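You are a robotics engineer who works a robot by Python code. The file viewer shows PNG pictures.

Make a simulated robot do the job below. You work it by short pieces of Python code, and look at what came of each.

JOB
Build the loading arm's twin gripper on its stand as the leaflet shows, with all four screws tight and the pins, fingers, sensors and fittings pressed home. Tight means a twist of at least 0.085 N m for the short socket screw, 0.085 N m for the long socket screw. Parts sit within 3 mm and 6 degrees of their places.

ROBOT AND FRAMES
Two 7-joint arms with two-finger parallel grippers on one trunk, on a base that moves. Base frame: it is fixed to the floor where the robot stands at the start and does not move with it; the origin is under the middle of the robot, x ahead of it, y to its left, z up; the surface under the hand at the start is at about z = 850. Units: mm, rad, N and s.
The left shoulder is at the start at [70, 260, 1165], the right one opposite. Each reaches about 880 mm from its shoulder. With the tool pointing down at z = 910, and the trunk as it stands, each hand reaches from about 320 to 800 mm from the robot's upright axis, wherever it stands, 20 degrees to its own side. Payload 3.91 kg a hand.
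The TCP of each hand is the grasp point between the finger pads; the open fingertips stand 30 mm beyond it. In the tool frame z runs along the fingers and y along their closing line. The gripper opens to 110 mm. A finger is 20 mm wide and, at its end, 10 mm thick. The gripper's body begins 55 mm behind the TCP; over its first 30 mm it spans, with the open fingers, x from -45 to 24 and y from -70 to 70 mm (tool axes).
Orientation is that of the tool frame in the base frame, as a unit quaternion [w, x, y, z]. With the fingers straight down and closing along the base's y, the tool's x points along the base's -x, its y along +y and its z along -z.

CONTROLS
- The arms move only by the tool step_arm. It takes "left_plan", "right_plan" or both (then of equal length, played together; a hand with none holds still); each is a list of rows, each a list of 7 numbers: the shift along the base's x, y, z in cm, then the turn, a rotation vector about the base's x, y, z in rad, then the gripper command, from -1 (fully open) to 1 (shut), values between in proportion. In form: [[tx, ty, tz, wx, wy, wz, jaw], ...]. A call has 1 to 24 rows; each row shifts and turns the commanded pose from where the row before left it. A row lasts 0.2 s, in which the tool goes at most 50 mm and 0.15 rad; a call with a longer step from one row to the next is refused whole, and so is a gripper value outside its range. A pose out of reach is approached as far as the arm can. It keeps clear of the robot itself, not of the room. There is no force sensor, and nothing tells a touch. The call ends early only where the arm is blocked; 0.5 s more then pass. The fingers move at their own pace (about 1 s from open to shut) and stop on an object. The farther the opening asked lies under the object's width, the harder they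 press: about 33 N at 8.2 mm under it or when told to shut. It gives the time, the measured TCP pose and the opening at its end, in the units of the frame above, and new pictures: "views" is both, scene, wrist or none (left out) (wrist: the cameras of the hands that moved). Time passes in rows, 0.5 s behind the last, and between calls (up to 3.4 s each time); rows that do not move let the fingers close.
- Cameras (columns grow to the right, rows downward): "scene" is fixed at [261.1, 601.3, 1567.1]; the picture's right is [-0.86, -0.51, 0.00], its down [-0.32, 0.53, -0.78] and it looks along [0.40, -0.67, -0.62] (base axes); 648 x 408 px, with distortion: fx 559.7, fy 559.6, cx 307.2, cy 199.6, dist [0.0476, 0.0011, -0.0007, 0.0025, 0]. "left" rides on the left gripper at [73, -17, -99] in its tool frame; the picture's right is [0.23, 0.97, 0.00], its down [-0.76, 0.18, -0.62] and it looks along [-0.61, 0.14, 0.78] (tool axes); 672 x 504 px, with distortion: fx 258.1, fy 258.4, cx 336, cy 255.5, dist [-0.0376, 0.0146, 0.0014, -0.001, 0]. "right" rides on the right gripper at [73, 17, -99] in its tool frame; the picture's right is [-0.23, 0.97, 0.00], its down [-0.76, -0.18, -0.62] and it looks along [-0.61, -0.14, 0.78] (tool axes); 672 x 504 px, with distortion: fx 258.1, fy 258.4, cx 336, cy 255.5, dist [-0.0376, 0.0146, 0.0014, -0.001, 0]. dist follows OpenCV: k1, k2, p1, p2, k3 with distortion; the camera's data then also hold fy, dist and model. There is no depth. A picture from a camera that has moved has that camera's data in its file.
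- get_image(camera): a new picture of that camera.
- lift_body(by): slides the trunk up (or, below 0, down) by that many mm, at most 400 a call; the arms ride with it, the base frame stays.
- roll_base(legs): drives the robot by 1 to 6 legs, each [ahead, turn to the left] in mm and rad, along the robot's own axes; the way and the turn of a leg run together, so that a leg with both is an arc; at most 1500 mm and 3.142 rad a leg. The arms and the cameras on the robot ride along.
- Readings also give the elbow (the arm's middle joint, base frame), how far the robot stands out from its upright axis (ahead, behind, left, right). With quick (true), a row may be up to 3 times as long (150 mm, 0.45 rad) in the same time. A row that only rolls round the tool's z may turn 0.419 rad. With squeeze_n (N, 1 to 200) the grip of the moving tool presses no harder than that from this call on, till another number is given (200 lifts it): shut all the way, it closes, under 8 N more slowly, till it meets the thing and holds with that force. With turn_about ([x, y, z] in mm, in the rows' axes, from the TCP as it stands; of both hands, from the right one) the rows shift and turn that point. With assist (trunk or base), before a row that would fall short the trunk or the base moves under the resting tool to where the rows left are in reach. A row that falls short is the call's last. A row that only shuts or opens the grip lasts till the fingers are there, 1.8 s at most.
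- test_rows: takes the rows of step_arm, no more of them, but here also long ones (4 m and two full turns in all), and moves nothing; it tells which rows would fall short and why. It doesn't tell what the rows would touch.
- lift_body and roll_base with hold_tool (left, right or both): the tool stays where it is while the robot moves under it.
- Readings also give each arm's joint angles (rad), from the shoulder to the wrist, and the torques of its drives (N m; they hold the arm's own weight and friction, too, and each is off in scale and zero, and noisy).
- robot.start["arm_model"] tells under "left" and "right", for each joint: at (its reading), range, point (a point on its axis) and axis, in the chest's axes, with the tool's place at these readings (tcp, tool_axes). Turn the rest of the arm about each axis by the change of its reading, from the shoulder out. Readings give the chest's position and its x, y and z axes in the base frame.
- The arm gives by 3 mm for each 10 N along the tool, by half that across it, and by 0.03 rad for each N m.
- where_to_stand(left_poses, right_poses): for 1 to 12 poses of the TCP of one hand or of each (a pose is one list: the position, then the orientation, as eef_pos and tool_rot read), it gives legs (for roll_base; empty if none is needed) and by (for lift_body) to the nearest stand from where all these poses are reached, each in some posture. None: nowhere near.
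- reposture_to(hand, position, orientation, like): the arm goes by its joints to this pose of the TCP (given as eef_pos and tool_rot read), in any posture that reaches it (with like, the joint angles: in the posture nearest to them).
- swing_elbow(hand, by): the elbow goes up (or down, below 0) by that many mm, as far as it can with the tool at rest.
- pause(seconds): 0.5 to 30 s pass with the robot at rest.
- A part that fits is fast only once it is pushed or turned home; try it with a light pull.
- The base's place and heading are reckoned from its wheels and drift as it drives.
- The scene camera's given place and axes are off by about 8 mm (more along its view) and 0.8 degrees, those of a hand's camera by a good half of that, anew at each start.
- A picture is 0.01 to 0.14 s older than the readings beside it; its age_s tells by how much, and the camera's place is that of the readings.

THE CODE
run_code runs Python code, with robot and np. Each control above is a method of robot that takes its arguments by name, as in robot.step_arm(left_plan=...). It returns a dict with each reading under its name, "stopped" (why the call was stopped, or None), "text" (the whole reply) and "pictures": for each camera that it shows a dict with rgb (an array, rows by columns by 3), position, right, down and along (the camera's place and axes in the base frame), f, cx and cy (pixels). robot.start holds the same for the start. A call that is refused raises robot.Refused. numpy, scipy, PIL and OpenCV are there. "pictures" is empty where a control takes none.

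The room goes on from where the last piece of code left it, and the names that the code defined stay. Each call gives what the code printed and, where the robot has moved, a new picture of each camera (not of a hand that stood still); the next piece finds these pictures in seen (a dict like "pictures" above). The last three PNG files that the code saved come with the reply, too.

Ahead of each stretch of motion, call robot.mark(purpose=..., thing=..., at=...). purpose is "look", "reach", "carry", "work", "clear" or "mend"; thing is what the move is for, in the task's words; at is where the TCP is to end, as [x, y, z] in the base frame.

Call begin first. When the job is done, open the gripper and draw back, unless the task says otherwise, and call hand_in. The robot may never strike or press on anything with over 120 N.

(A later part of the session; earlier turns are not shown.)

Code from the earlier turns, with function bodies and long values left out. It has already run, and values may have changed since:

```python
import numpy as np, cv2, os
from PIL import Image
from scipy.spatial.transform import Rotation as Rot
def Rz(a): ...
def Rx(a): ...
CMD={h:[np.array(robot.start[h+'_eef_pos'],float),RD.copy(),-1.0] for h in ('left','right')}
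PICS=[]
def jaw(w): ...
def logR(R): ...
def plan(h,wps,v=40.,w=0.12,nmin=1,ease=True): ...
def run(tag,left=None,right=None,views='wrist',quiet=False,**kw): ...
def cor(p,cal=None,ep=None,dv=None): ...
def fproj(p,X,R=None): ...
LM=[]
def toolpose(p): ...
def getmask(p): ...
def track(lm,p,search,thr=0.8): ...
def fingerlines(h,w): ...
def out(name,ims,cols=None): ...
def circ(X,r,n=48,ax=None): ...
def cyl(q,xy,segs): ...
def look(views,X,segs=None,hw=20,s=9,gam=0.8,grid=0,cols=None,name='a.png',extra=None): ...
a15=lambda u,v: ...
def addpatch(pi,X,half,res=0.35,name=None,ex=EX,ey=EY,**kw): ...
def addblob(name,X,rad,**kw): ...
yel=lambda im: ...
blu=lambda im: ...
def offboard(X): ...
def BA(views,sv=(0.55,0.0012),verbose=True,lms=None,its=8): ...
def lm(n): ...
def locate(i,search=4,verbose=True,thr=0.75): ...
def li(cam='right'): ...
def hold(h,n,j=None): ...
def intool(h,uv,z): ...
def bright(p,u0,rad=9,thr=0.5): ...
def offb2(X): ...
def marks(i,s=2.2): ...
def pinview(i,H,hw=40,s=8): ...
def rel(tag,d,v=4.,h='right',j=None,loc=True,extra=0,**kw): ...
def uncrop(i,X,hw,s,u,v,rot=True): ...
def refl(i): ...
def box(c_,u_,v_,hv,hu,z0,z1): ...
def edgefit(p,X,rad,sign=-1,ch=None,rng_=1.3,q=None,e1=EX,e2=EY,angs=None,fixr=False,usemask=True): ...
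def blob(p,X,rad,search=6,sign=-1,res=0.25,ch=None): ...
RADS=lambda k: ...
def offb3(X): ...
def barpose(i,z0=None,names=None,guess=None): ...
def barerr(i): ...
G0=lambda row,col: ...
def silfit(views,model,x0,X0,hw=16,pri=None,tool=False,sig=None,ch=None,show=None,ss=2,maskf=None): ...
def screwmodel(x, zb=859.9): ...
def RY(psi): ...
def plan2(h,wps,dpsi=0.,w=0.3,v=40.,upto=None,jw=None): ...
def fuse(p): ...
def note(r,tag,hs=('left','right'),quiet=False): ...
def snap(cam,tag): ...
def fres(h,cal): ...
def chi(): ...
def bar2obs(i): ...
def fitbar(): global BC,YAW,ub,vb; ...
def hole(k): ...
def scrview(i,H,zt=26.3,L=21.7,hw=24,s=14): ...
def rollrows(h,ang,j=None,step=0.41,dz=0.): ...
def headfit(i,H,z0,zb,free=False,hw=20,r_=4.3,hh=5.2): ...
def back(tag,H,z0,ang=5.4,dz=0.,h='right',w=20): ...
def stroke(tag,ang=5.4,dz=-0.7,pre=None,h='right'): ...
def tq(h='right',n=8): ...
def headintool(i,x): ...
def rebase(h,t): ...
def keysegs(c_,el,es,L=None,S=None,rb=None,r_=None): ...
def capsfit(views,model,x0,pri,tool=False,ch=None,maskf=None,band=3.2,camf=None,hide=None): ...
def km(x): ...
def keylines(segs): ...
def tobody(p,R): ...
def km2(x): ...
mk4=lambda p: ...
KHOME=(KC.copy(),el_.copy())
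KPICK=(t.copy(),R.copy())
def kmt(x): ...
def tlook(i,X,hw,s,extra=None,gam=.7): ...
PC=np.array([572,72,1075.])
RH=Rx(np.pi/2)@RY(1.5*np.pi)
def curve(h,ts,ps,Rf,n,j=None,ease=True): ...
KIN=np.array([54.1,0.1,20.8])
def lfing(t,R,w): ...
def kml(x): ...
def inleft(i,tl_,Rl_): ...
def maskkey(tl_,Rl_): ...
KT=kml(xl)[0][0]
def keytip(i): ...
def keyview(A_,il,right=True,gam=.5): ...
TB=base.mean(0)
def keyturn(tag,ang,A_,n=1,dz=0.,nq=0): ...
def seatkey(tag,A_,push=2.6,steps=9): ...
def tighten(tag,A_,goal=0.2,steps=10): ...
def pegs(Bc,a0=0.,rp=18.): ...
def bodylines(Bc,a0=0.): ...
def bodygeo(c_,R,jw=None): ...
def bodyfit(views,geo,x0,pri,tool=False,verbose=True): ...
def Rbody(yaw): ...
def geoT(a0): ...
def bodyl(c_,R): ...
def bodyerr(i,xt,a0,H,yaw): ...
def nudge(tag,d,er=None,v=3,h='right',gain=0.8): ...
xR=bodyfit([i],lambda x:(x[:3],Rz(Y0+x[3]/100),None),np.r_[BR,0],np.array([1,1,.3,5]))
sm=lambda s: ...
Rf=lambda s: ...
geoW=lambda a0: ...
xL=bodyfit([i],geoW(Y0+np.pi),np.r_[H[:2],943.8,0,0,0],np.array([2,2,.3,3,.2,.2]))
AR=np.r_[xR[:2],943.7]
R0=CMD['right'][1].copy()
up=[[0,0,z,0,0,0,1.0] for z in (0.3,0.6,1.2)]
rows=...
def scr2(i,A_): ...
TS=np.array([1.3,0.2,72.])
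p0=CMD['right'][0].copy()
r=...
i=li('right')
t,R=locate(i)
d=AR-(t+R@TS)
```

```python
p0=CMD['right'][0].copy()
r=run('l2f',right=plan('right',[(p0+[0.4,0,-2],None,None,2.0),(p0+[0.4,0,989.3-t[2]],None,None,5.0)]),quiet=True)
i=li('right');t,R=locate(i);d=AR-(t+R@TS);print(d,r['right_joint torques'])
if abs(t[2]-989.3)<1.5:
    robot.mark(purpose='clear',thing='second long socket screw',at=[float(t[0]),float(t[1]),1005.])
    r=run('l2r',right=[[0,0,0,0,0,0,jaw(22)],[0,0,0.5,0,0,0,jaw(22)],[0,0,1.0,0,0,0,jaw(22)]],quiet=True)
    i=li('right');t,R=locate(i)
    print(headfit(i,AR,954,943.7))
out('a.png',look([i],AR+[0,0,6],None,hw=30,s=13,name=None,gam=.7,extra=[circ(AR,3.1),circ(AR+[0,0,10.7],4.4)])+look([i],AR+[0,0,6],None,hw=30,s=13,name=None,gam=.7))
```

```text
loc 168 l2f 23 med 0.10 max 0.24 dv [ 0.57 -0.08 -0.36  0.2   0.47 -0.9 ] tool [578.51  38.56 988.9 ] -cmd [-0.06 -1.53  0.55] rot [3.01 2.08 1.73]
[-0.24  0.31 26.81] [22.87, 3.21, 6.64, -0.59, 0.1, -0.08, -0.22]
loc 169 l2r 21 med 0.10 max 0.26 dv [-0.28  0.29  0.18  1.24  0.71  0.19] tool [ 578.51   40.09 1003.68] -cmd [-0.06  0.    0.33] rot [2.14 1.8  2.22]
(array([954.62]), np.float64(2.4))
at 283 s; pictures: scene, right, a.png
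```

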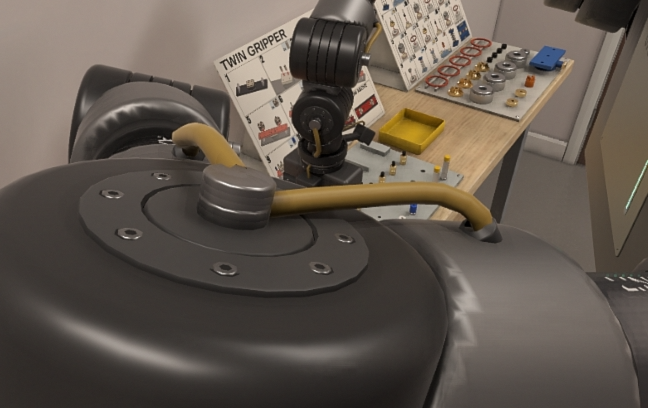

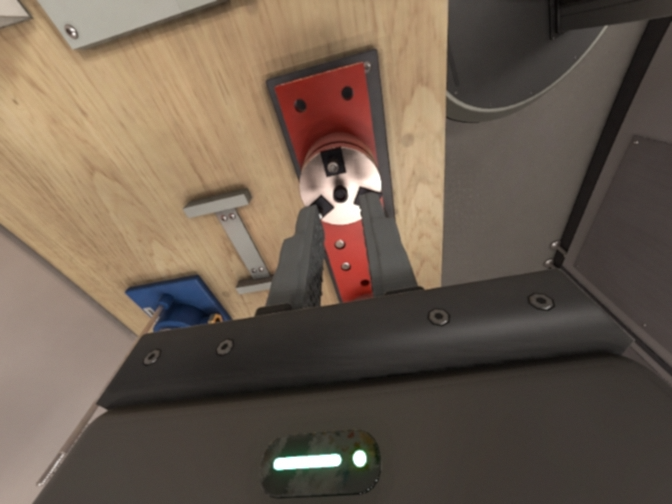

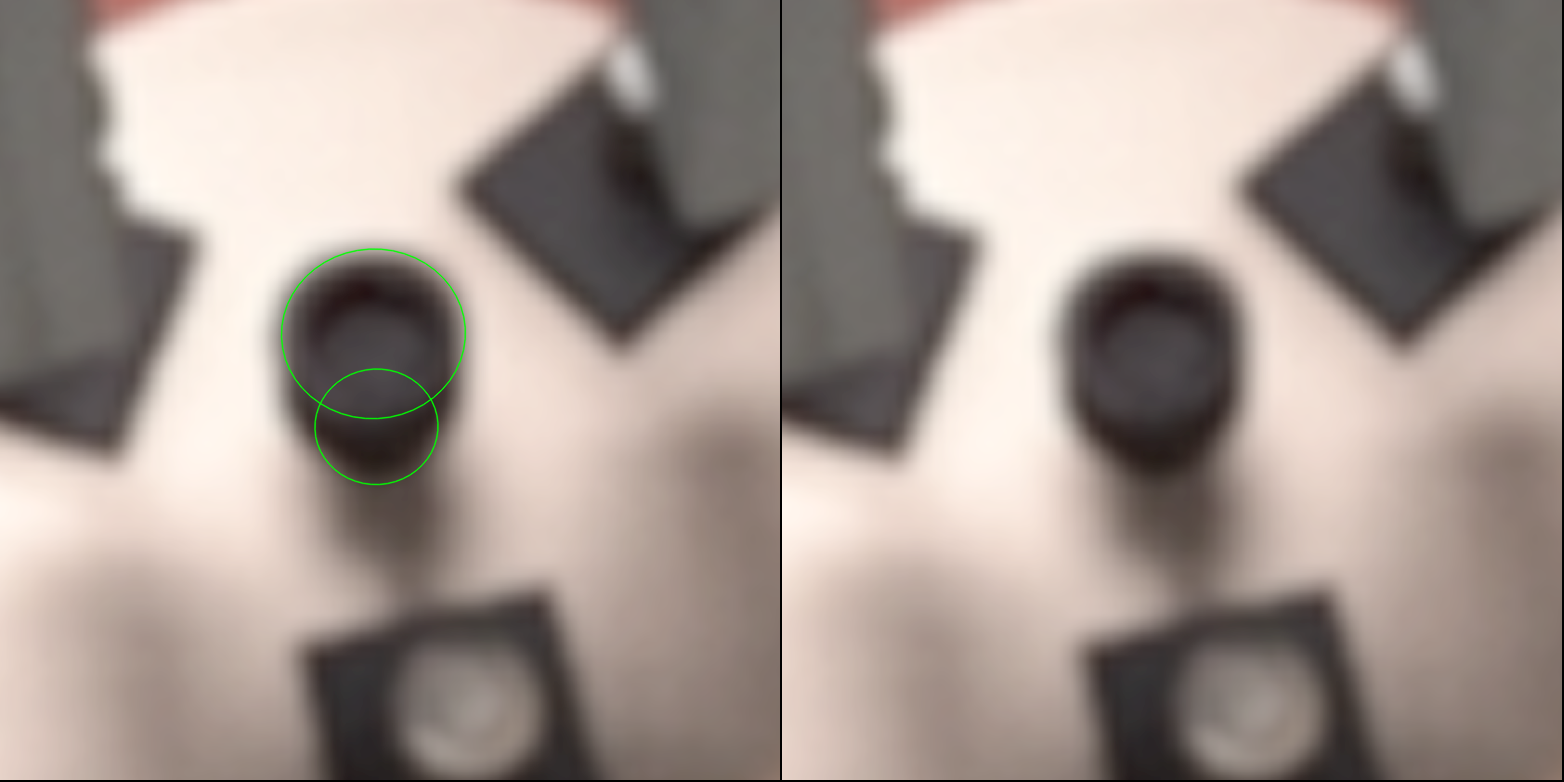

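```python
for k in range(92,136):
    p=PICS[k]
    if p['cam']=='scene': continue
    t_,R_=toolpose(p);print(k,p['cam'],p['tag'],t_.round(1),'psi %.2f'%np.arctan2(-R_[1,0],-R_[0,0]),R_[:,2].round(2),p.get('q'))
print(RH,PC,KIN,KPICK,KHOME,TB)
Image.fromarray(PICS[133]['rgb']).resize((1344,1008),Image.LANCZOS).save('a.png')
Image.fromarray(PICS[134]['rgb']).resize((1344,1008),Image.LANCZOS).save('b.png')
print(PICS[133].keys())
```

```text
92 right s2_5b [570.  100.9 939.6] psi -0.20 [ 0.  0. -1.] None
93 right s2_6c [570.3 101.2 939.7] psi -0.20 [ 0.  0. -1.] None
94 right s2_6t [569.7 101.2 939.3] psi 0.68 [-0.  0. -1.] None
95 right s2r [571.4  97.2 961.4] psi 0.68 [-0.  0. -1.] None
96 right key_a [ 659.2 -312.5  916.6] psi 1.49 [-0.  0. -1.] None
97 right key_g [ 659.8 -312.8  895.2] psi 1.48 [-0.01 -0.   -1.  ] None
98 right key_u [ 656.2 -309.   940.1] psi 1.48 [-0.  0. -1.] None
99 left l0 [ 657.2  230.6 1337.7] psi 0.22 [-0.  0. -1.] None
100 right ho_a [ 571.9   50.4 1019.6] psi 2.53 [-0.  1.  0.] None
101 left ho_a [ 574.1   71.9 1134.7] psi 3.14 [ 0.  0. -1.] None
103 left ho_b [ 571.8   71.4 1075.8] psi -3.14 [-0.01 -0.   -1.  ] None
104 right ho_b [ 571.5   50.1 1019.7] psi 2.58 [-0.  1.  0.] None
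105 left ho_c [ 571.6   69.3 1076.5] psi -3.14 [-0.01 -0.   -1.  ] None
107 right ho_d [ 573.2  -25.  1010.9] psi -1.54 [ 0.    0.97 -0.25] None
108 left ho_d [ 571.6   69.7 1076.3] psi -3.14 [-0.01 -0.   -1.  ] None
109 left kR_a [ 569.1  101.7 1010. ] psi -3.14 [ 0. -0. -1.] None
110 right side [ 573.3  -25.  1011.2] psi -1.54 [ 0.    0.97 -0.25] None
111 left kR_b [ 567.7  101.4 1006.9] psi -3.14 [ 0.01 -0.   -1.  ] None
112 right side [ 572.9  -25.2 1011.8] psi -1.54 [ 0.    0.97 -0.25] None
113 left kR_t0 [ 567.3  101.5 1006.8] psi 3.01 [ 0.02 -0.   -1.  ] None
114 left kR_t1 [ 568.2  101.7 1006.7] psi 2.87 [ 0.01 -0.   -1.  ] None
115 left kR_t2 [ 568.   102.5 1004.8] psi 2.72 [ 0.01 -0.01 -1.  ] None
116 right side [ 573.4  -25.2 1011.6] psi -1.54 [ 0.    0.97 -0.25] None
117 left kR_c [ 567.8  102.5 1004.1] psi 2.72 [ 0.01 -0.01 -1.  ] None
118 left kR_t3 [ 568.1  102.2 1004.1] psi 2.63 [ 0.01 -0.01 -1.  ] None
119 left kR_t4 [ 568.1  102.  1004.1] psi 2.53 [ 0.01 -0.   -1.  ] None
120 left kR_t5 [ 568.3  102.7 1004. ] psi 2.43 [ 0.   -0.01 -1.  ] None
121 left kR_t6 [ 568.   102.8 1004.1] psi 2.33 [ 0.01 -0.01 -1.  ] None
122 right side [ 573.3  -25.4 1011.6] psi -1.54 [ 0.    0.97 -0.25] None
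123 left kR_u [ 567.9  102.5 1004. ] psi 2.37 [ 0.01 -0.   -1.  ] None
124 left kL_a [ 572.4  143.9 1009.3] psi 2.67 [ 0. -0. -1.] None
125 right side [ 573.6  -25.4 1011.5] psi -1.54 [ 0.    0.97 -0.25] None
126 left kL_b [ 571.9  143.6 1005. ] psi 2.67 [ 0.  0. -1.] None
127 left kL_c [ 572.   143.6 1004. ] psi 2.67 [ 0.  0. -1.] None
128 left kL_t0 [ 571.8  143.8 1004. ] psi 2.57 [ 0. -0. -1.] None
129 left kL_t1 [ 571.7  143.6 1004. ] psi 2.48 [ 0.  0. -1.] None
130 left kL_t2 [ 572.4  144.5 1004. ] psi 2.38 [-0. -0. -1.] None
131 left kL_t3 [ 573.   144.6 1004. ] psi 2.28 [-0. -0. -1.] None
132 left kL_t4 [ 573.   144.8 1003.9] psi 2.18 [-0.   -0.01 -1.  ] None
133 right side [ 573.4  -25.3 1011.5] psi -1.54 [ 0.    0.97 -0.25] None
134 left kL_u [ 572.6  143.9 1004. ] psi 2.22 [ 0. -0. -1.] None
135 right b1a [ 680.1 -212.1  962.6] psi -1.66 [-0.  0. -1.] None
[[ 0.  1.  0.]
 [ 0. -0.  1.]
 [ 1. -0. -0.]] [ 572.   72. 1075.] [54.1  0.1 20.8] (array([ 659.78, -312.81,  895.25]), array([[-0.09, -1.  , -0.01],
       [-1.  ,  0.09, -0.  ],
       [ 0.  ,  0.01, -1.  ]])) (array([ 655.31, -366.94,  874.87]), array([0.09, 1.  , 0.  ])) [24.18  2.52  5.89 -1.9  -0.21  0.   -0.02]
dict_keys(['position', 'right', 'down', 'along', 'f', 'cx', 'cy', 'fy', 'dist', 'model', 'age_s', 'rgb', 'cam', 'tag', 'read', 'cmd', 'epoch', 'raw', 'tdiff', 'fused', 'g', 'mask', 'dv'])
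at 283 s; pictures: a.png, b.png
```

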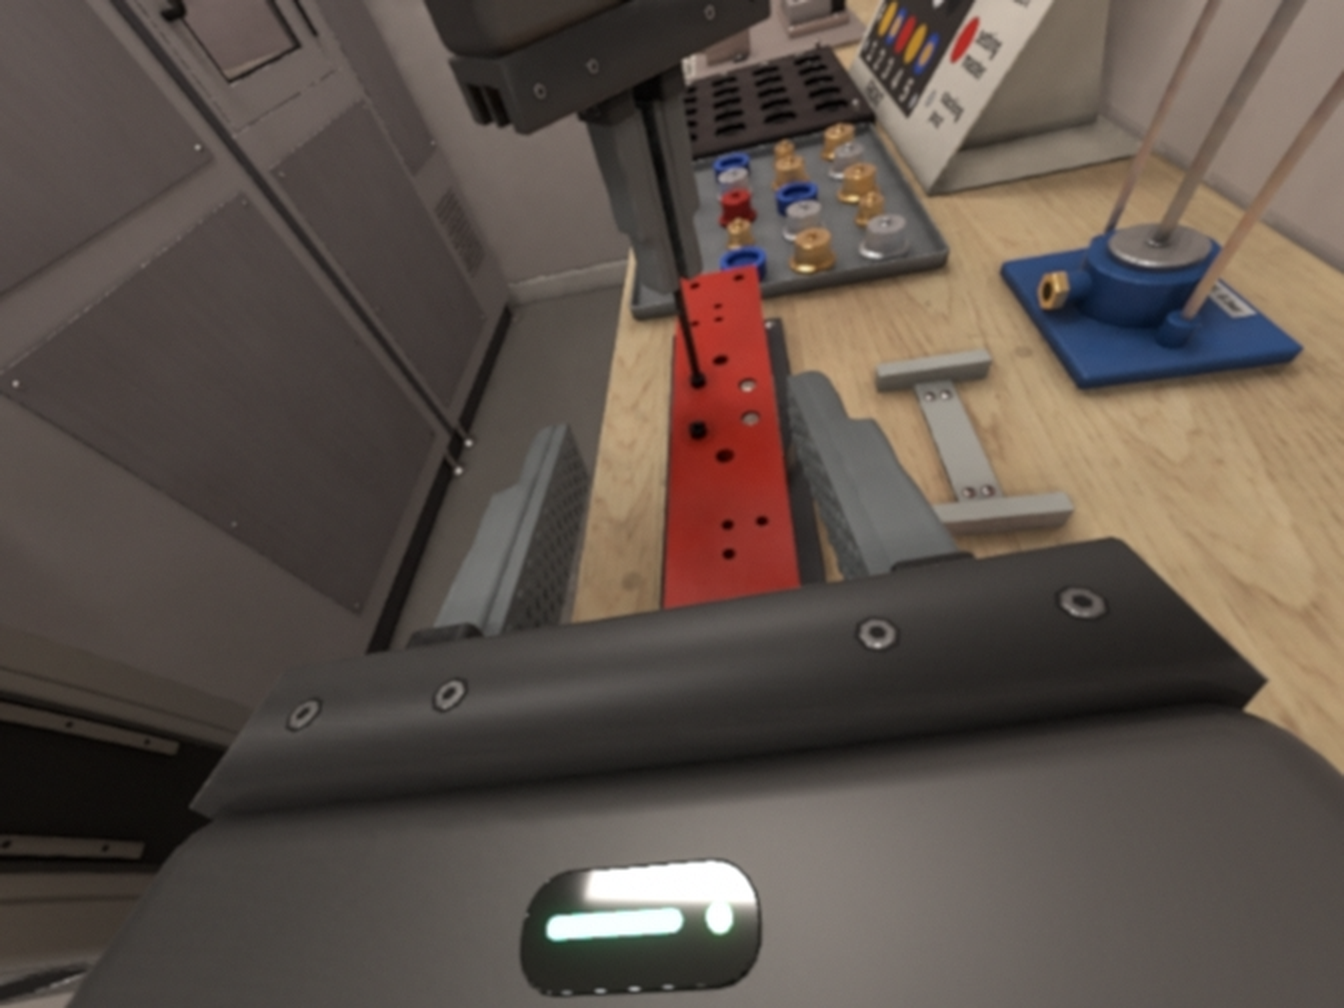

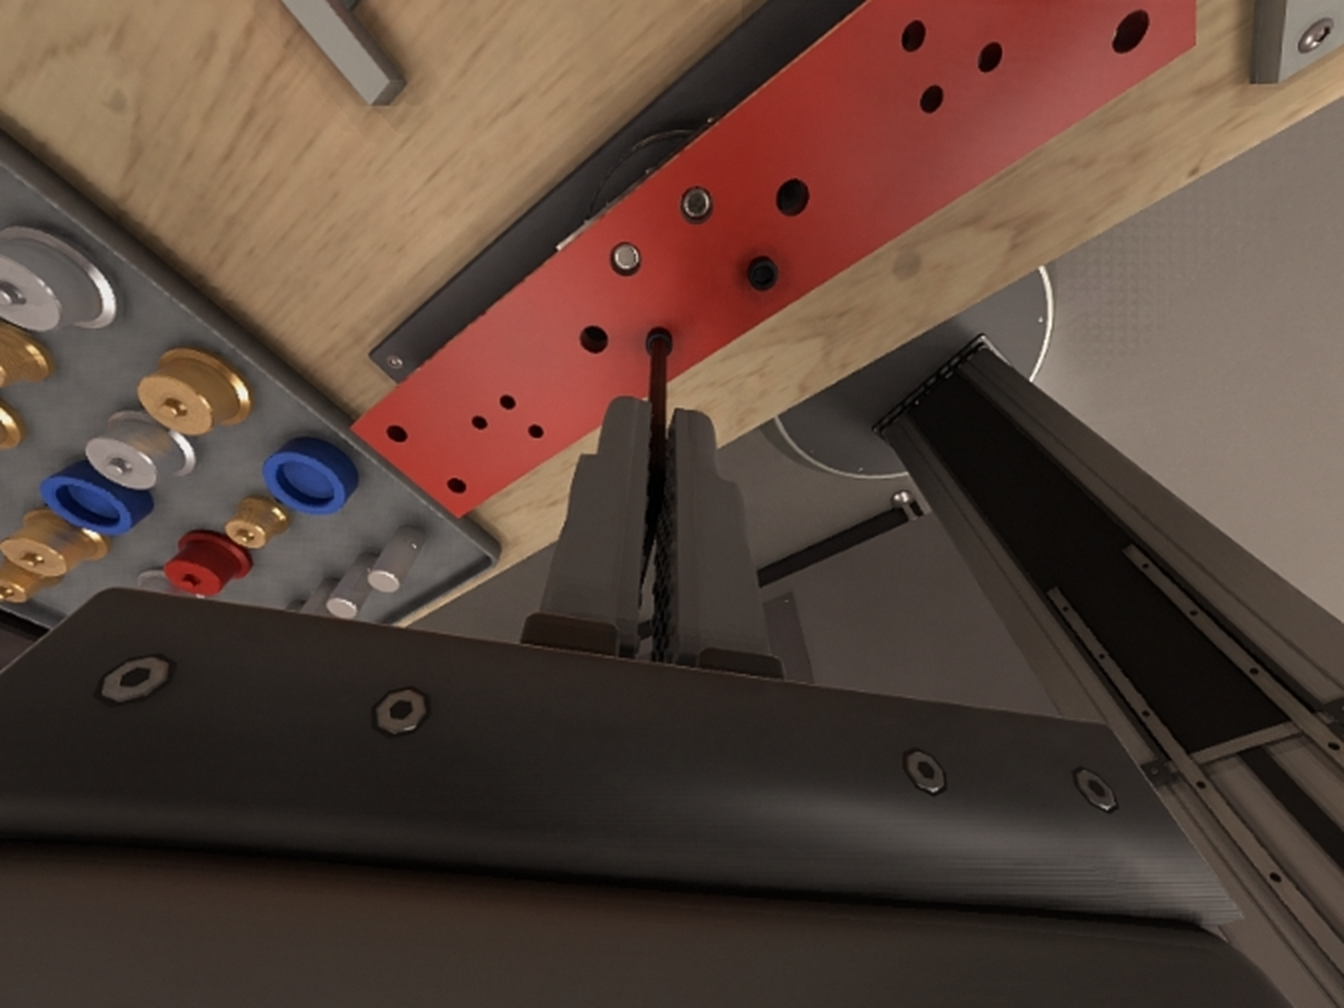

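```python
for k in (101,109,124,134,107):
    p=PICS[k];print(k,p['read'][p['cam']+'_joint angles'] if isinstance(p['read'],dict) and p['cam']+'_joint angles' in p['read'] else p['read'])
snap('left','park');il=li('left');print(locate(il,search=6))
print(CMD['left'])
Image.fromarray(PICS[il]['rgb']).resize((1344,1008),Image.LANCZOS).save('a.png')
```

```text
101 [2.203, -0.199, -2.168, 1.632, -0.806, 0.574, 0.077]
109 [1.885, -0.136, -2.183, 1.646, -0.895, 0.262, -0.01]
124 [1.868, -0.026, -2.164, 1.688, -0.942, 0.225, -0.562]
134 [1.885, -0.049, -2.224, 1.689, -0.876, 0.236, -0.991]
107 [1.271, 0.949, -2.053, 1.991, 0.215, 0.246, -2.119]
loc 170 park 19 med 0.13 max 0.86 dv [-0.21  0.07  0.1  -0.32  0.23 -1.33] tool [ 504.79  427.55 1117.12] -cmd [-0.21  2.55 -2.88] rot [3.41 4.48 0.52]
(array([ 504.79,  427.55, 1117.12]), array([[-0.93,  0.37, -0.  ],
       [ 0.37,  0.93,  0.  ],
       [ 0.01,  0.  , -1.  ]]))
[array([ 505.,  425., 1120.]), array([[-0.93,  0.37,  0.  ],
       [ 0.37,  0.93, -0.  ],
       [ 0.  , -0.  , -1.  ]]), 1.0]
at 283 s; pictures: a.png
```

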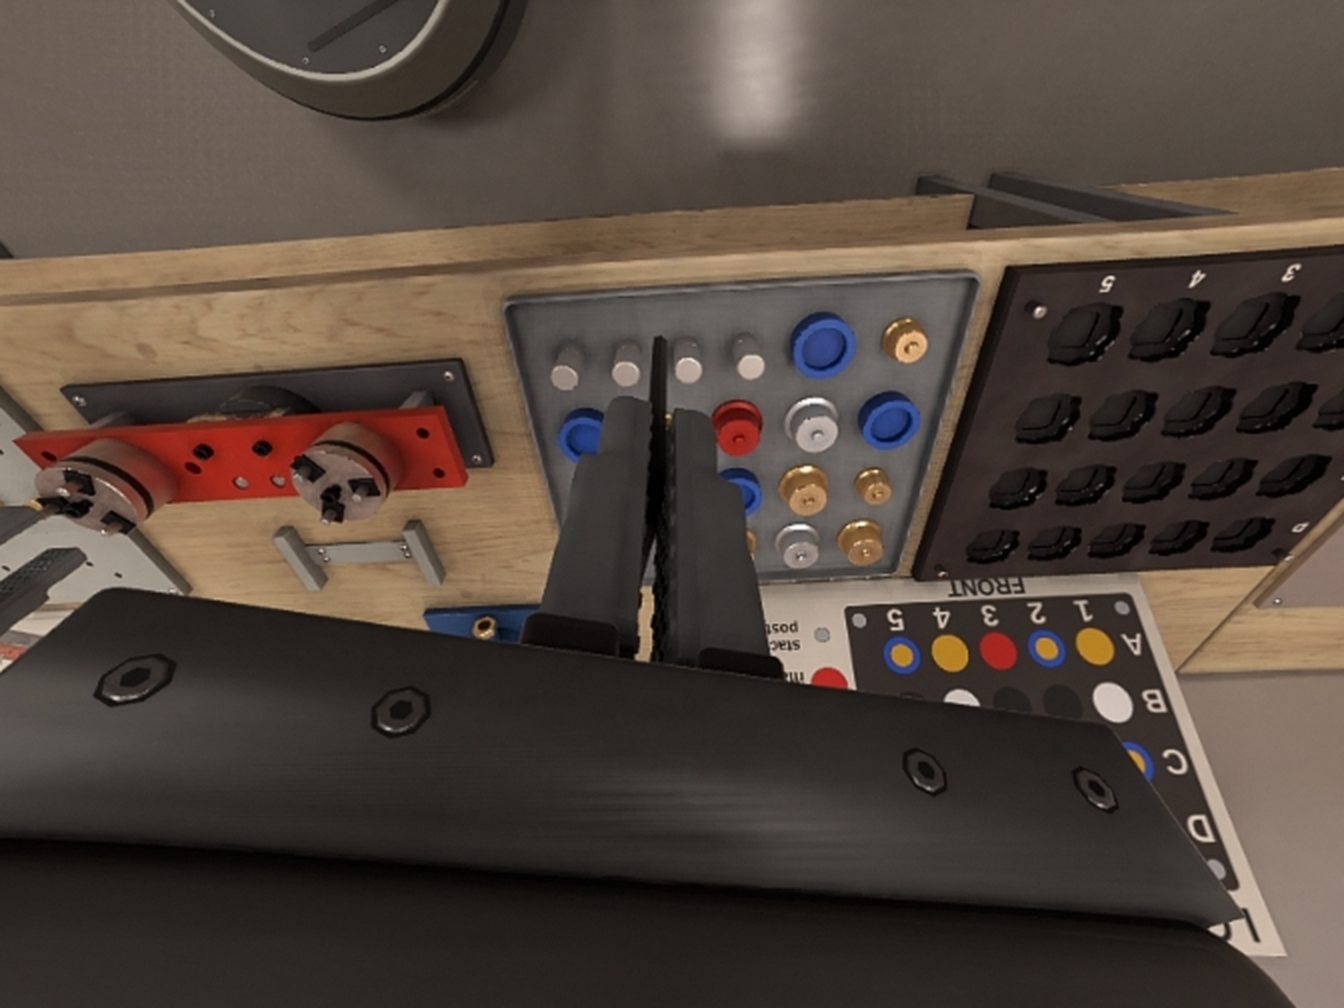

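```python
tl,Rl=toolpose(PICS[il]);rebase('left',tl);CMD['left'][1]=Rl
tr,Rr=toolpose(PICS[li('right')]);rebase('right',tr);CMD['right'][1]=Rr
HL=np.r_[xL[:2],954.4];HR=np.r_[xR[:2],954.5]
PS0=6.05;RL0=RY(PS0);erl=logR(RL0@Rl.T);PL=HL-RL0@KT+[0,0,6]
rl=curve('left',[0,.75,1],[tl,[580,232,1085],PL],lambda s:Rot.from_rotvec(erl*s).as_matrix()@Rl,16)
psr=np.arctan2(-Rr[1,0],-Rr[0,0]);e0=logR(Rr@RY(psr).T)
Rf=lambda s:Rot.from_rotvec(e0*(1-s)).as_matrix()@Rx((np.pi/2-0.25)*s)@RY(psr+(1.5*np.pi-psr)*s)
rr=curve('right',[0,.4,1],[tr,[576,-25,1025],[573,-95,1025]],Rf,16,j=jaw(50))
print(robot.test_rows(left_plan=rl,right_plan=rr)['text'])
```

```text
left max step 2.52 0.01
right max step 1.3 0.24
every row is in reach
at 283 s; pictures: scene
```

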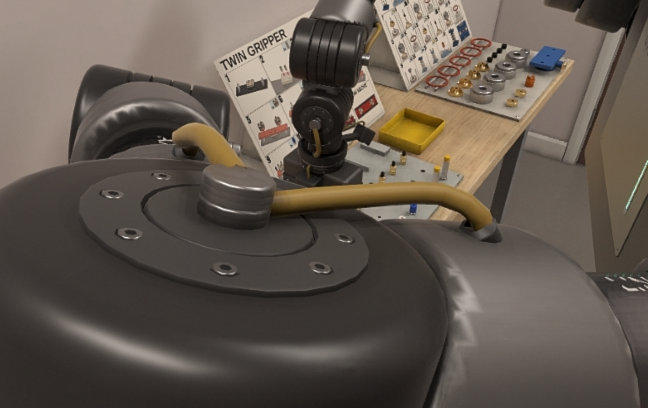

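```python
robot.mark(purpose='carry',thing='hex key to the left long socket screw',at=[float(v) for v in PL])
r=run('gL_a',left=rl,right=rr,quick=True)
il=li('left');ir=li('right');locate(il,search=6);locate(ir,search=6)
print(keytip(il)-HL,r['left_joint angles'],r['right_joint angles'])
out('a.png',keyview(HL,il,right=False)+look([ir],HL,None,hw=14,s=16,name=None,extra=[circ(keytip(il),2.5),circ(HL,4.5)],gam=.5))
```

```text
gL_a left cmd [ 593.5  205.2 1054.4] d [ 0.3 -1.1  4. ] dr(mrad) [-2. -2. -3.] w 4.4 q [ 1.87  0.15 -2.02  1.66 -1.15  0.26  2.62] camd [-0.44 -0.72  2.35]
gL_a right cmd [ 573.  -95. 1025.] d [ 0.2 -1.6  1.3] dr(mrad) [ 1. -3. -6.] w 50.6 q [ 1.29  1.14 -2.03  2.01  0.14  0.41 -2.14] camd [ 0.1  -2.34  2.58]
loc 172 gL_a 25 med 0.07 max 1.02 dv [ 0.14 -0.62 -0.06 -0.21  0.6  -0.76] tool [ 593.58  203.45 1057.56] -cmd [ 0.08 -1.74  3.11] rot [-0.7  -0.99 -5.21]
loc 171 gL_a 16 med 0.14 max 0.26 dv [ 0.41 -0.05 -0.94 -0.43 -1.75 -0.09] tool [ 573.91  -97.04 1025.92] -cmd [ 0.91 -2.04  0.92] rot [ 0.23 -4.39 -3.67]
[ 0.17 -1.8   9.11] [1.874, 0.147, -2.016, 1.66, -1.147, 0.264, 2.618] [1.295, 1.143, -2.033, 2.014, 0.138, 0.407, -2.14]
at 287 s; pictures: scene, right, left, a.png
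```

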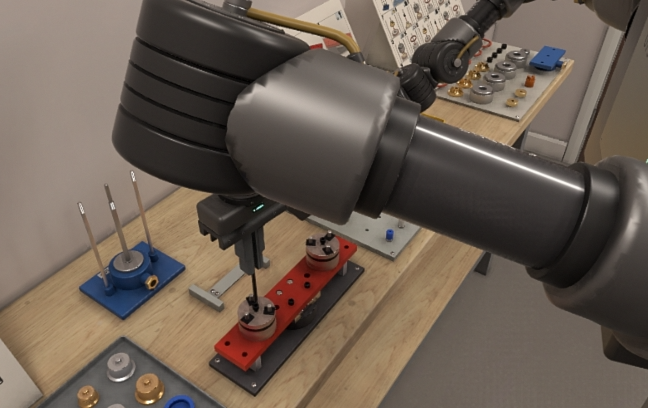

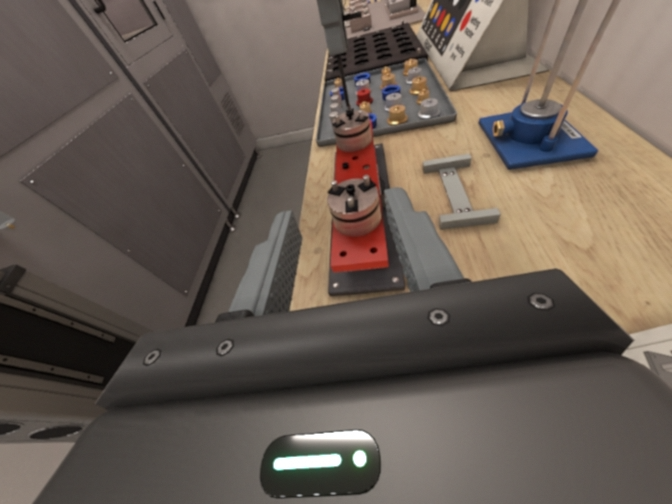

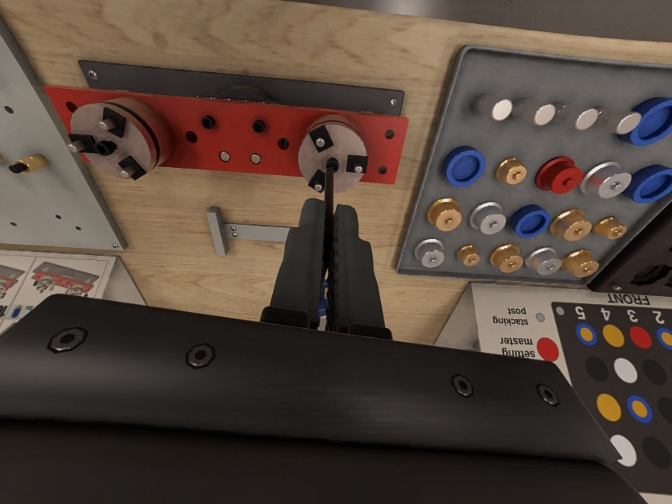

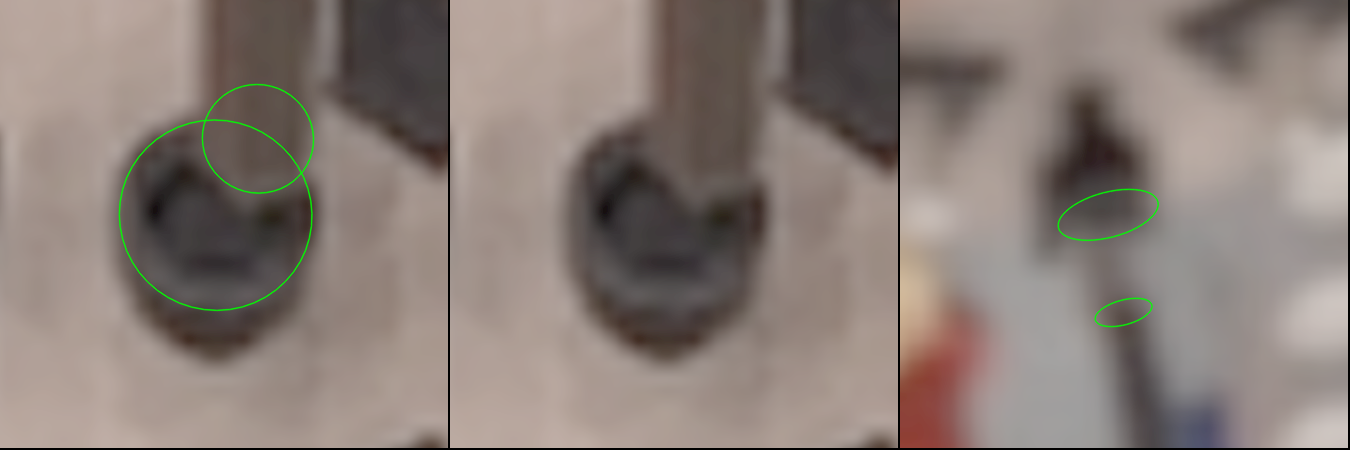

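```python
def sockview(i,A_,hw=7,s=50):
    p=PICS[i];q=cor(p);t,R=toolpose(p);n=int(2*hw*s);g=(np.arange(n)+.5)/s-hw
    ex=-R[:,1].copy();ex[2]=0;ey=R[:,0].copy();ey[2]=0
    X=A_+g[None,:,None]*ex+g[:,None,None]*ey;U=fproj(q,X)[0].astype(np.float32)
    im=cv2.remap(p['rgb'],U[...,0],U[...,1],cv2.INTER_LANCZOS4).astype(float);im=(np.clip(im/110,0,1)**.6*255).astype(np.uint8);return im
ims=[sockview(il,HL)]
for k in range(3):
    snap('left','sock');j=li('left');PICS[j]['dv']=PICS[il]['dv'];ims.append(sockview(j,HL))
m=np.mean(ims,0).astype(np.uint8);m2=m.copy()
for a0,col in ((0,(0,255,0)),):
    P=np.array([[350+50*2.5*np.sin(a0+k*np.pi/3),350+50*2.5*np.cos(a0+k*np.pi/3)] for k in range(6)]).astype(np.int32);cv2.polylines(m2,[P],True,col,1)
out('a.png',[m,m2])
```

```text
at 287 s; pictures: a.png
```

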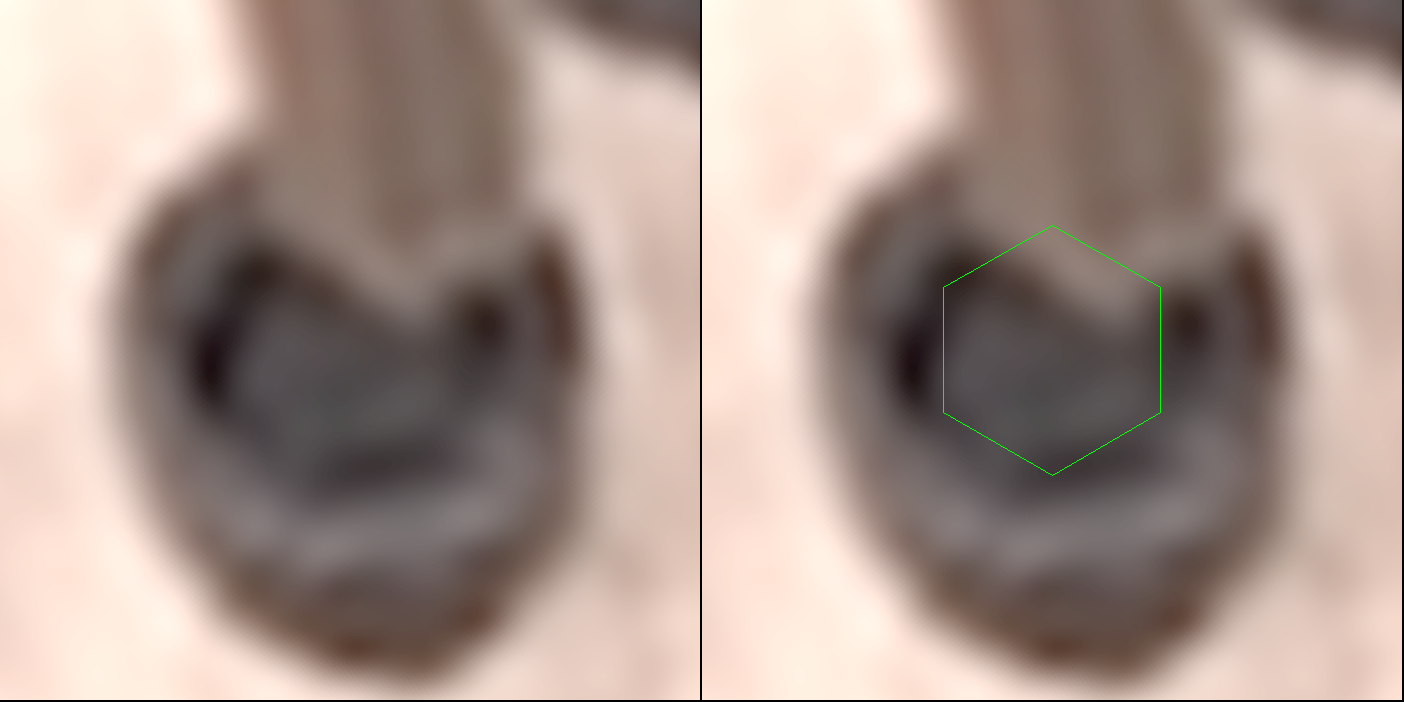

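```python
robot.mark(purpose='work',thing='left long socket screw',at=[float(PL[0]),float(PL[1]),1040.])
t,R=toolpose(PICS[il]);rebase('left',t);CMD['left'][1]=R
R1=RY(PS0-0.26);P1=HL-R1@KT+[0,0,1.5]
r=run('gL_b',left=plan('left',[(P1,R1,None)],v=2.5,w=0.09,ease=False),quiet=True);il=li('left');locate(il);print(keytip(il)-HL,r['left_joint angles'][6])
out('a.png',keyview(HL,il,right=False)+[sockview(il,HL,7,32)])
```

```text
loc 176 gL_b 23 med 0.09 max 0.82 dv [ 0.32 -0.33 -0.4  -0.47 -0.2  -0.07] tool [ 592.48  204.6  1048.91] -cmd [-0.95 -0.35 -1.04] rot [0.28 0.07 1.38]
[-0.96 -0.32  0.46] 2.372
at 288 s; pictures: scene, left, a.png
```

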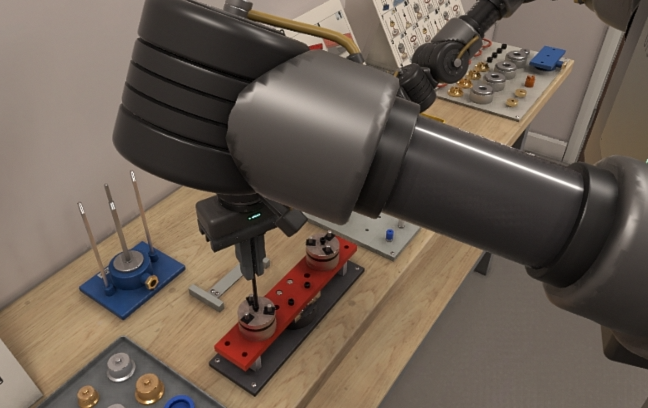

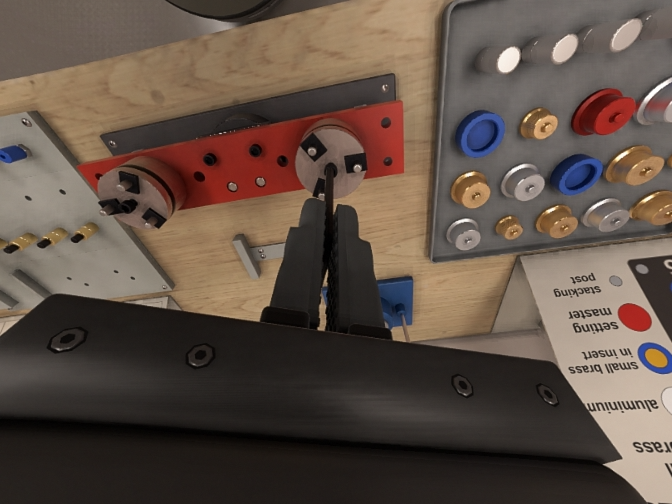

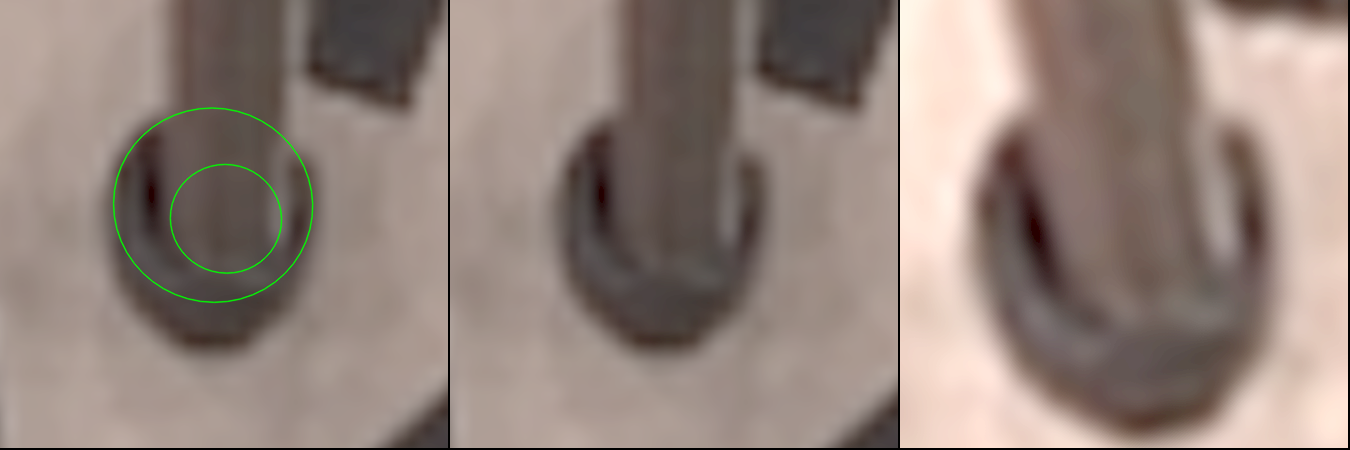

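```python
e_=keytip(il)-HL;p0=CMD['left'][0].copy()
r=run('gL_c',left=plan('left',[(p0+[-e_[0]*.7,-e_[1]*.7,-0.3],None,None,1.2),(p0+[-e_[0]*.7,-e_[1]*.7,-5.0],None,None,1.7)],ease=False),quiet=True);il=li('left');locate(il);print(keytip(il)-HL,np.array(r['left_joint torques'])-TB)
out('a.png',keyview(HL,il,right=False))
```

```text
loc 177 gL_c 22 med 0.10 max 0.62 dv [ 0.2  -0.03  0.33  0.02 -0.28 -0.06] tool [ 593.14  204.32 1047.39] -cmd [-0.97 -0.86  2.45] rot [ 4.63 -4.93  3.08]
[ 0.16 -0.2  -1.06] [-3.41 -3.28 -0.59  0.95  0.34  0.36 -0.06]
at 289 s; pictures: scene, a.png
```

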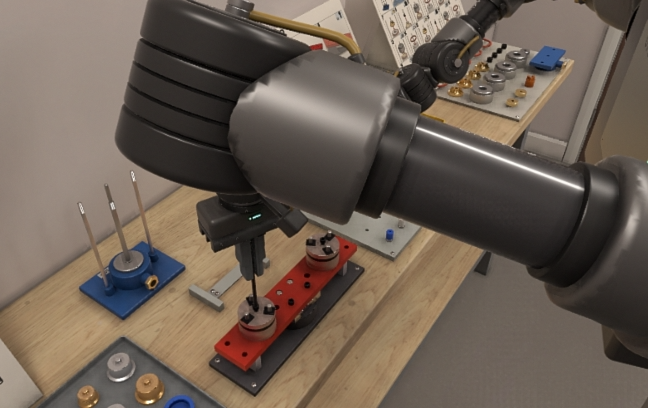

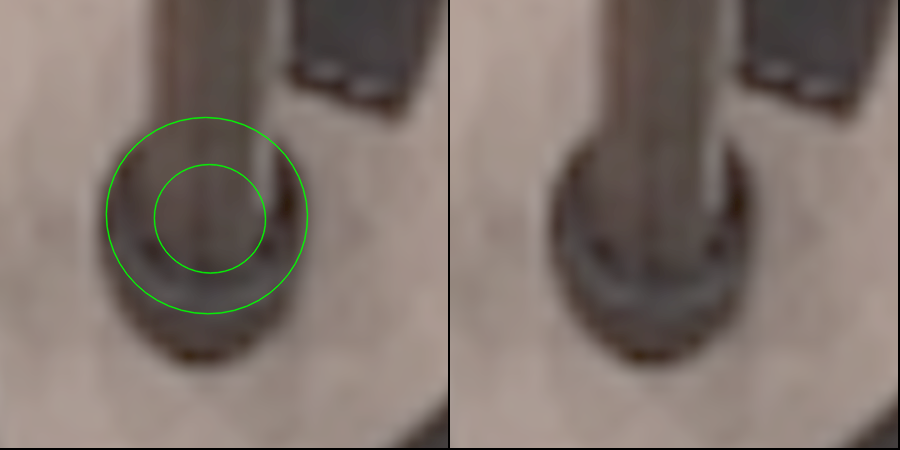

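```python
def kturn(tag,ang,A_,dz=0.,step=0.36,nq=0,dxy=(0,0)):
    h='left';p,R,j=CMD[h];o=R@KT;n=int(np.ceil(abs(ang)/step-1e-9));rows=[[float(dxy[0]/10/n),float(dxy[1]/10/n),float(dz/10/n),0.,0.,float(-ang/n),1.0]]*n
    r=robot.step_arm(left_plan=rows,turn_about=[float(x) for x in o],views='wrist',quick=bool(abs(ang)/n>0.15))
    R2=Rz(-ang)@R;CMD[h]=[p+o-R2@KT+[dxy[0],dxy[1],dz],R2,1.0];note(r,tag,quiet=True)
    return kstate(tag,A_,r,nq)
def kstate(tag,A_,r,nq=0):
    il=li('left');t,Rm=locate(il,verbose=False);T=[r['left_joint torques']];R2=CMD['left'][1]
    for k in range(nq): T.append(robot.pause(seconds=0.5)['left_joint torques'])
    T=np.array(T)-TB;tip=keytip(il);e_=tip-A_;nl=sum(il in l['obs'] for l in LM)
    print(tag,'n',nl,'tip',e_[:2],'z %.2f'%tip[2],'t-cmd',t-CMD['left'][0],'rot',(1e3*logR(Rm@R2.T)).round(0),'j1 %.1f'%T[:,0].mean(),'twist',-T[:,6],'w',r['left_width'],'j7',r['left_joint angles'][6],r['stopped'] or '')
    return tip,-T[:,6].mean(),r
tip,tw,r=kturn('gL_1a',0.72,HL,step=0.24)
il=li('left');out('a.png',keyview(HL,il,right=False))
```

```text
gL_1a n 16 tip [ 0.28 -0.13] z 950.34 t-cmd [-0.5  -0.59 -0.56] rot [ 3. -1.  4.] j1 -0.1 twist [0.03] w 4.4 j7 1.688
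at 290 s; pictures: scene, left, a.png
```

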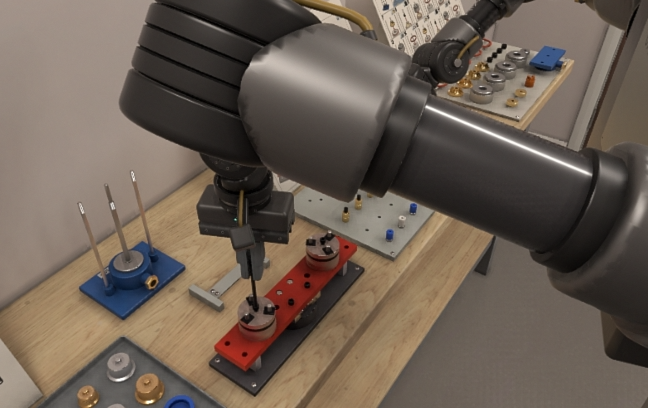

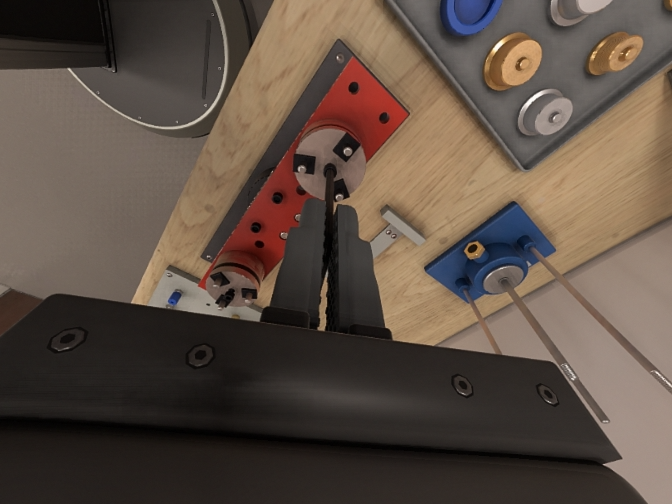

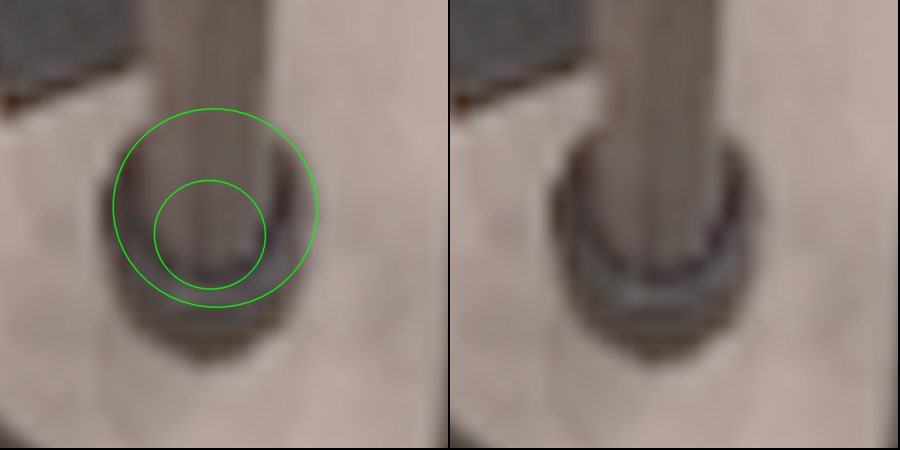

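```python
def krows(tag,rows,A_,nq=0):
    """rows about the key's tip: (dx,dy,dz in mm, clockwise angle)"""
    h='left';p,R,j=CMD[h];o=R@KT;a=np.array(rows,float)
    pl=[[float(x[0]/10),float(x[1]/10),float(x[2]/10),0.,0.,float(-x[3]),1.0] for x in a]
    r=robot.step_arm(left_plan=pl,turn_about=[float(x) for x in o],views='wrist',quick=bool(np.abs(a[:,3]).max()>0.15))
    R2=Rz(-a[:,3].sum())@R;CMD[h]=[p+o-R2@KT+a[:,:3].sum(0),R2,1.0];note(r,tag,quiet=True)
    return kstate(tag,A_,r,nq)
def spread(ang,dz=0.,step=0.38,dxy=(0,0)):
    n=int(np.ceil(abs(ang)/step))+1;w=np.ones(n);w[0]=w[-1]=.5;w/=w.sum()
    if n<=3: w=np.ones(n)/n
    return [[dxy[0]*k,dxy[1]*k,dz*k,ang*k] for k in w]
tip,tw,r=krows('gL_1b',[[0,0,-1.5,0.1]]+spread(4.33,-0.6),HL)
il=li('left');out('a.png',keyview(HL,il,right=False));print(r['left_joint angles'])
```

```text
gL_1b n 14 tip [0.13 0.03] z 950.24 t-cmd [-1.42 -0.07  1.44] rot [-1. -9.  2.] j1 -1.9 twist [0.03] w 4.4 j7 -2.693 
[1.977, 0.08, -2.258, 1.702, -0.874, 0.312, -2.693]
at 294 s; pictures: scene, left, a.png
```

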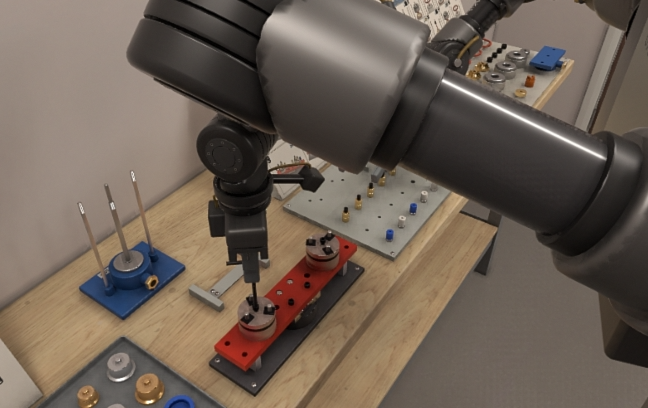

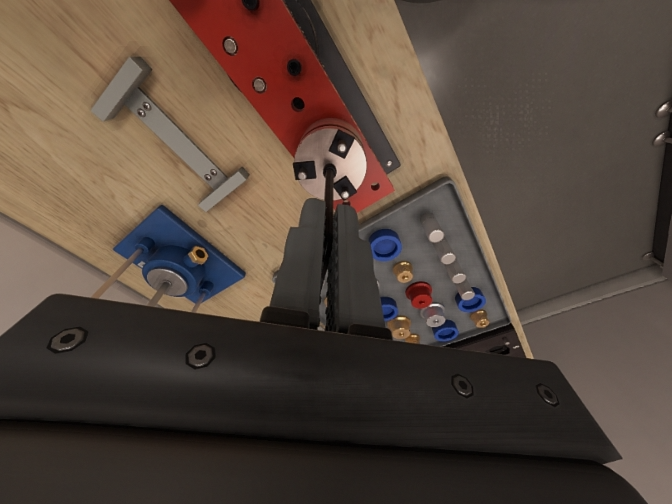

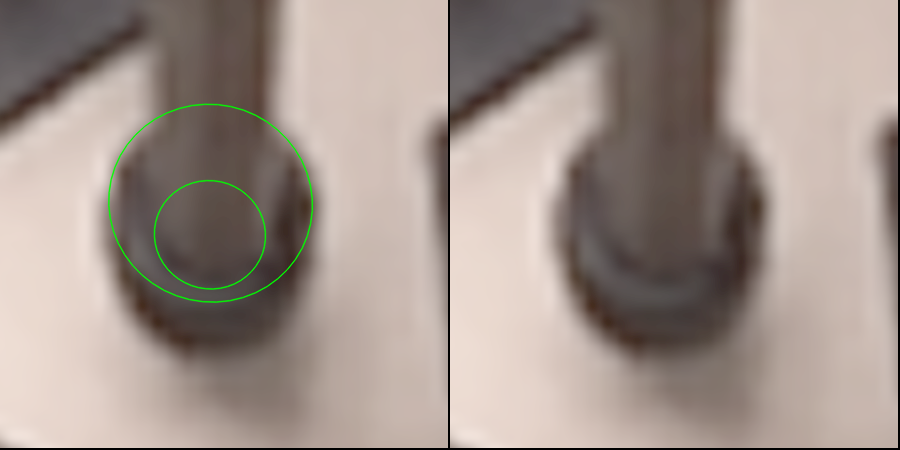

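```python
STK=5*np.pi/3+0.1
tip,tw,r=krows('gL_2a',[[0,0,3.5,-0.04],[0,0,3.5,-0.04]]+spread(-(STK-0.08)),HL)
il=li('left');out('a.png',keyview(HL,il,right=False)+[sockview(il,np.r_[HL[:2],953.2],7,32)]);print(r['left_joint angles'])
```

```text
gL_2a n 21 tip [-0.32 -0.71] z 956.00 t-cmd [-0.98 -1.31  0.2 ] rot [4. 0. 2.] j1 1.2 twist [-0.01] w 4.4 j7 2.524 
[1.817, 0.161, -1.944, 1.642, -1.225, 0.218, 2.524]
at 298 s; pictures: scene, left, a.png
```

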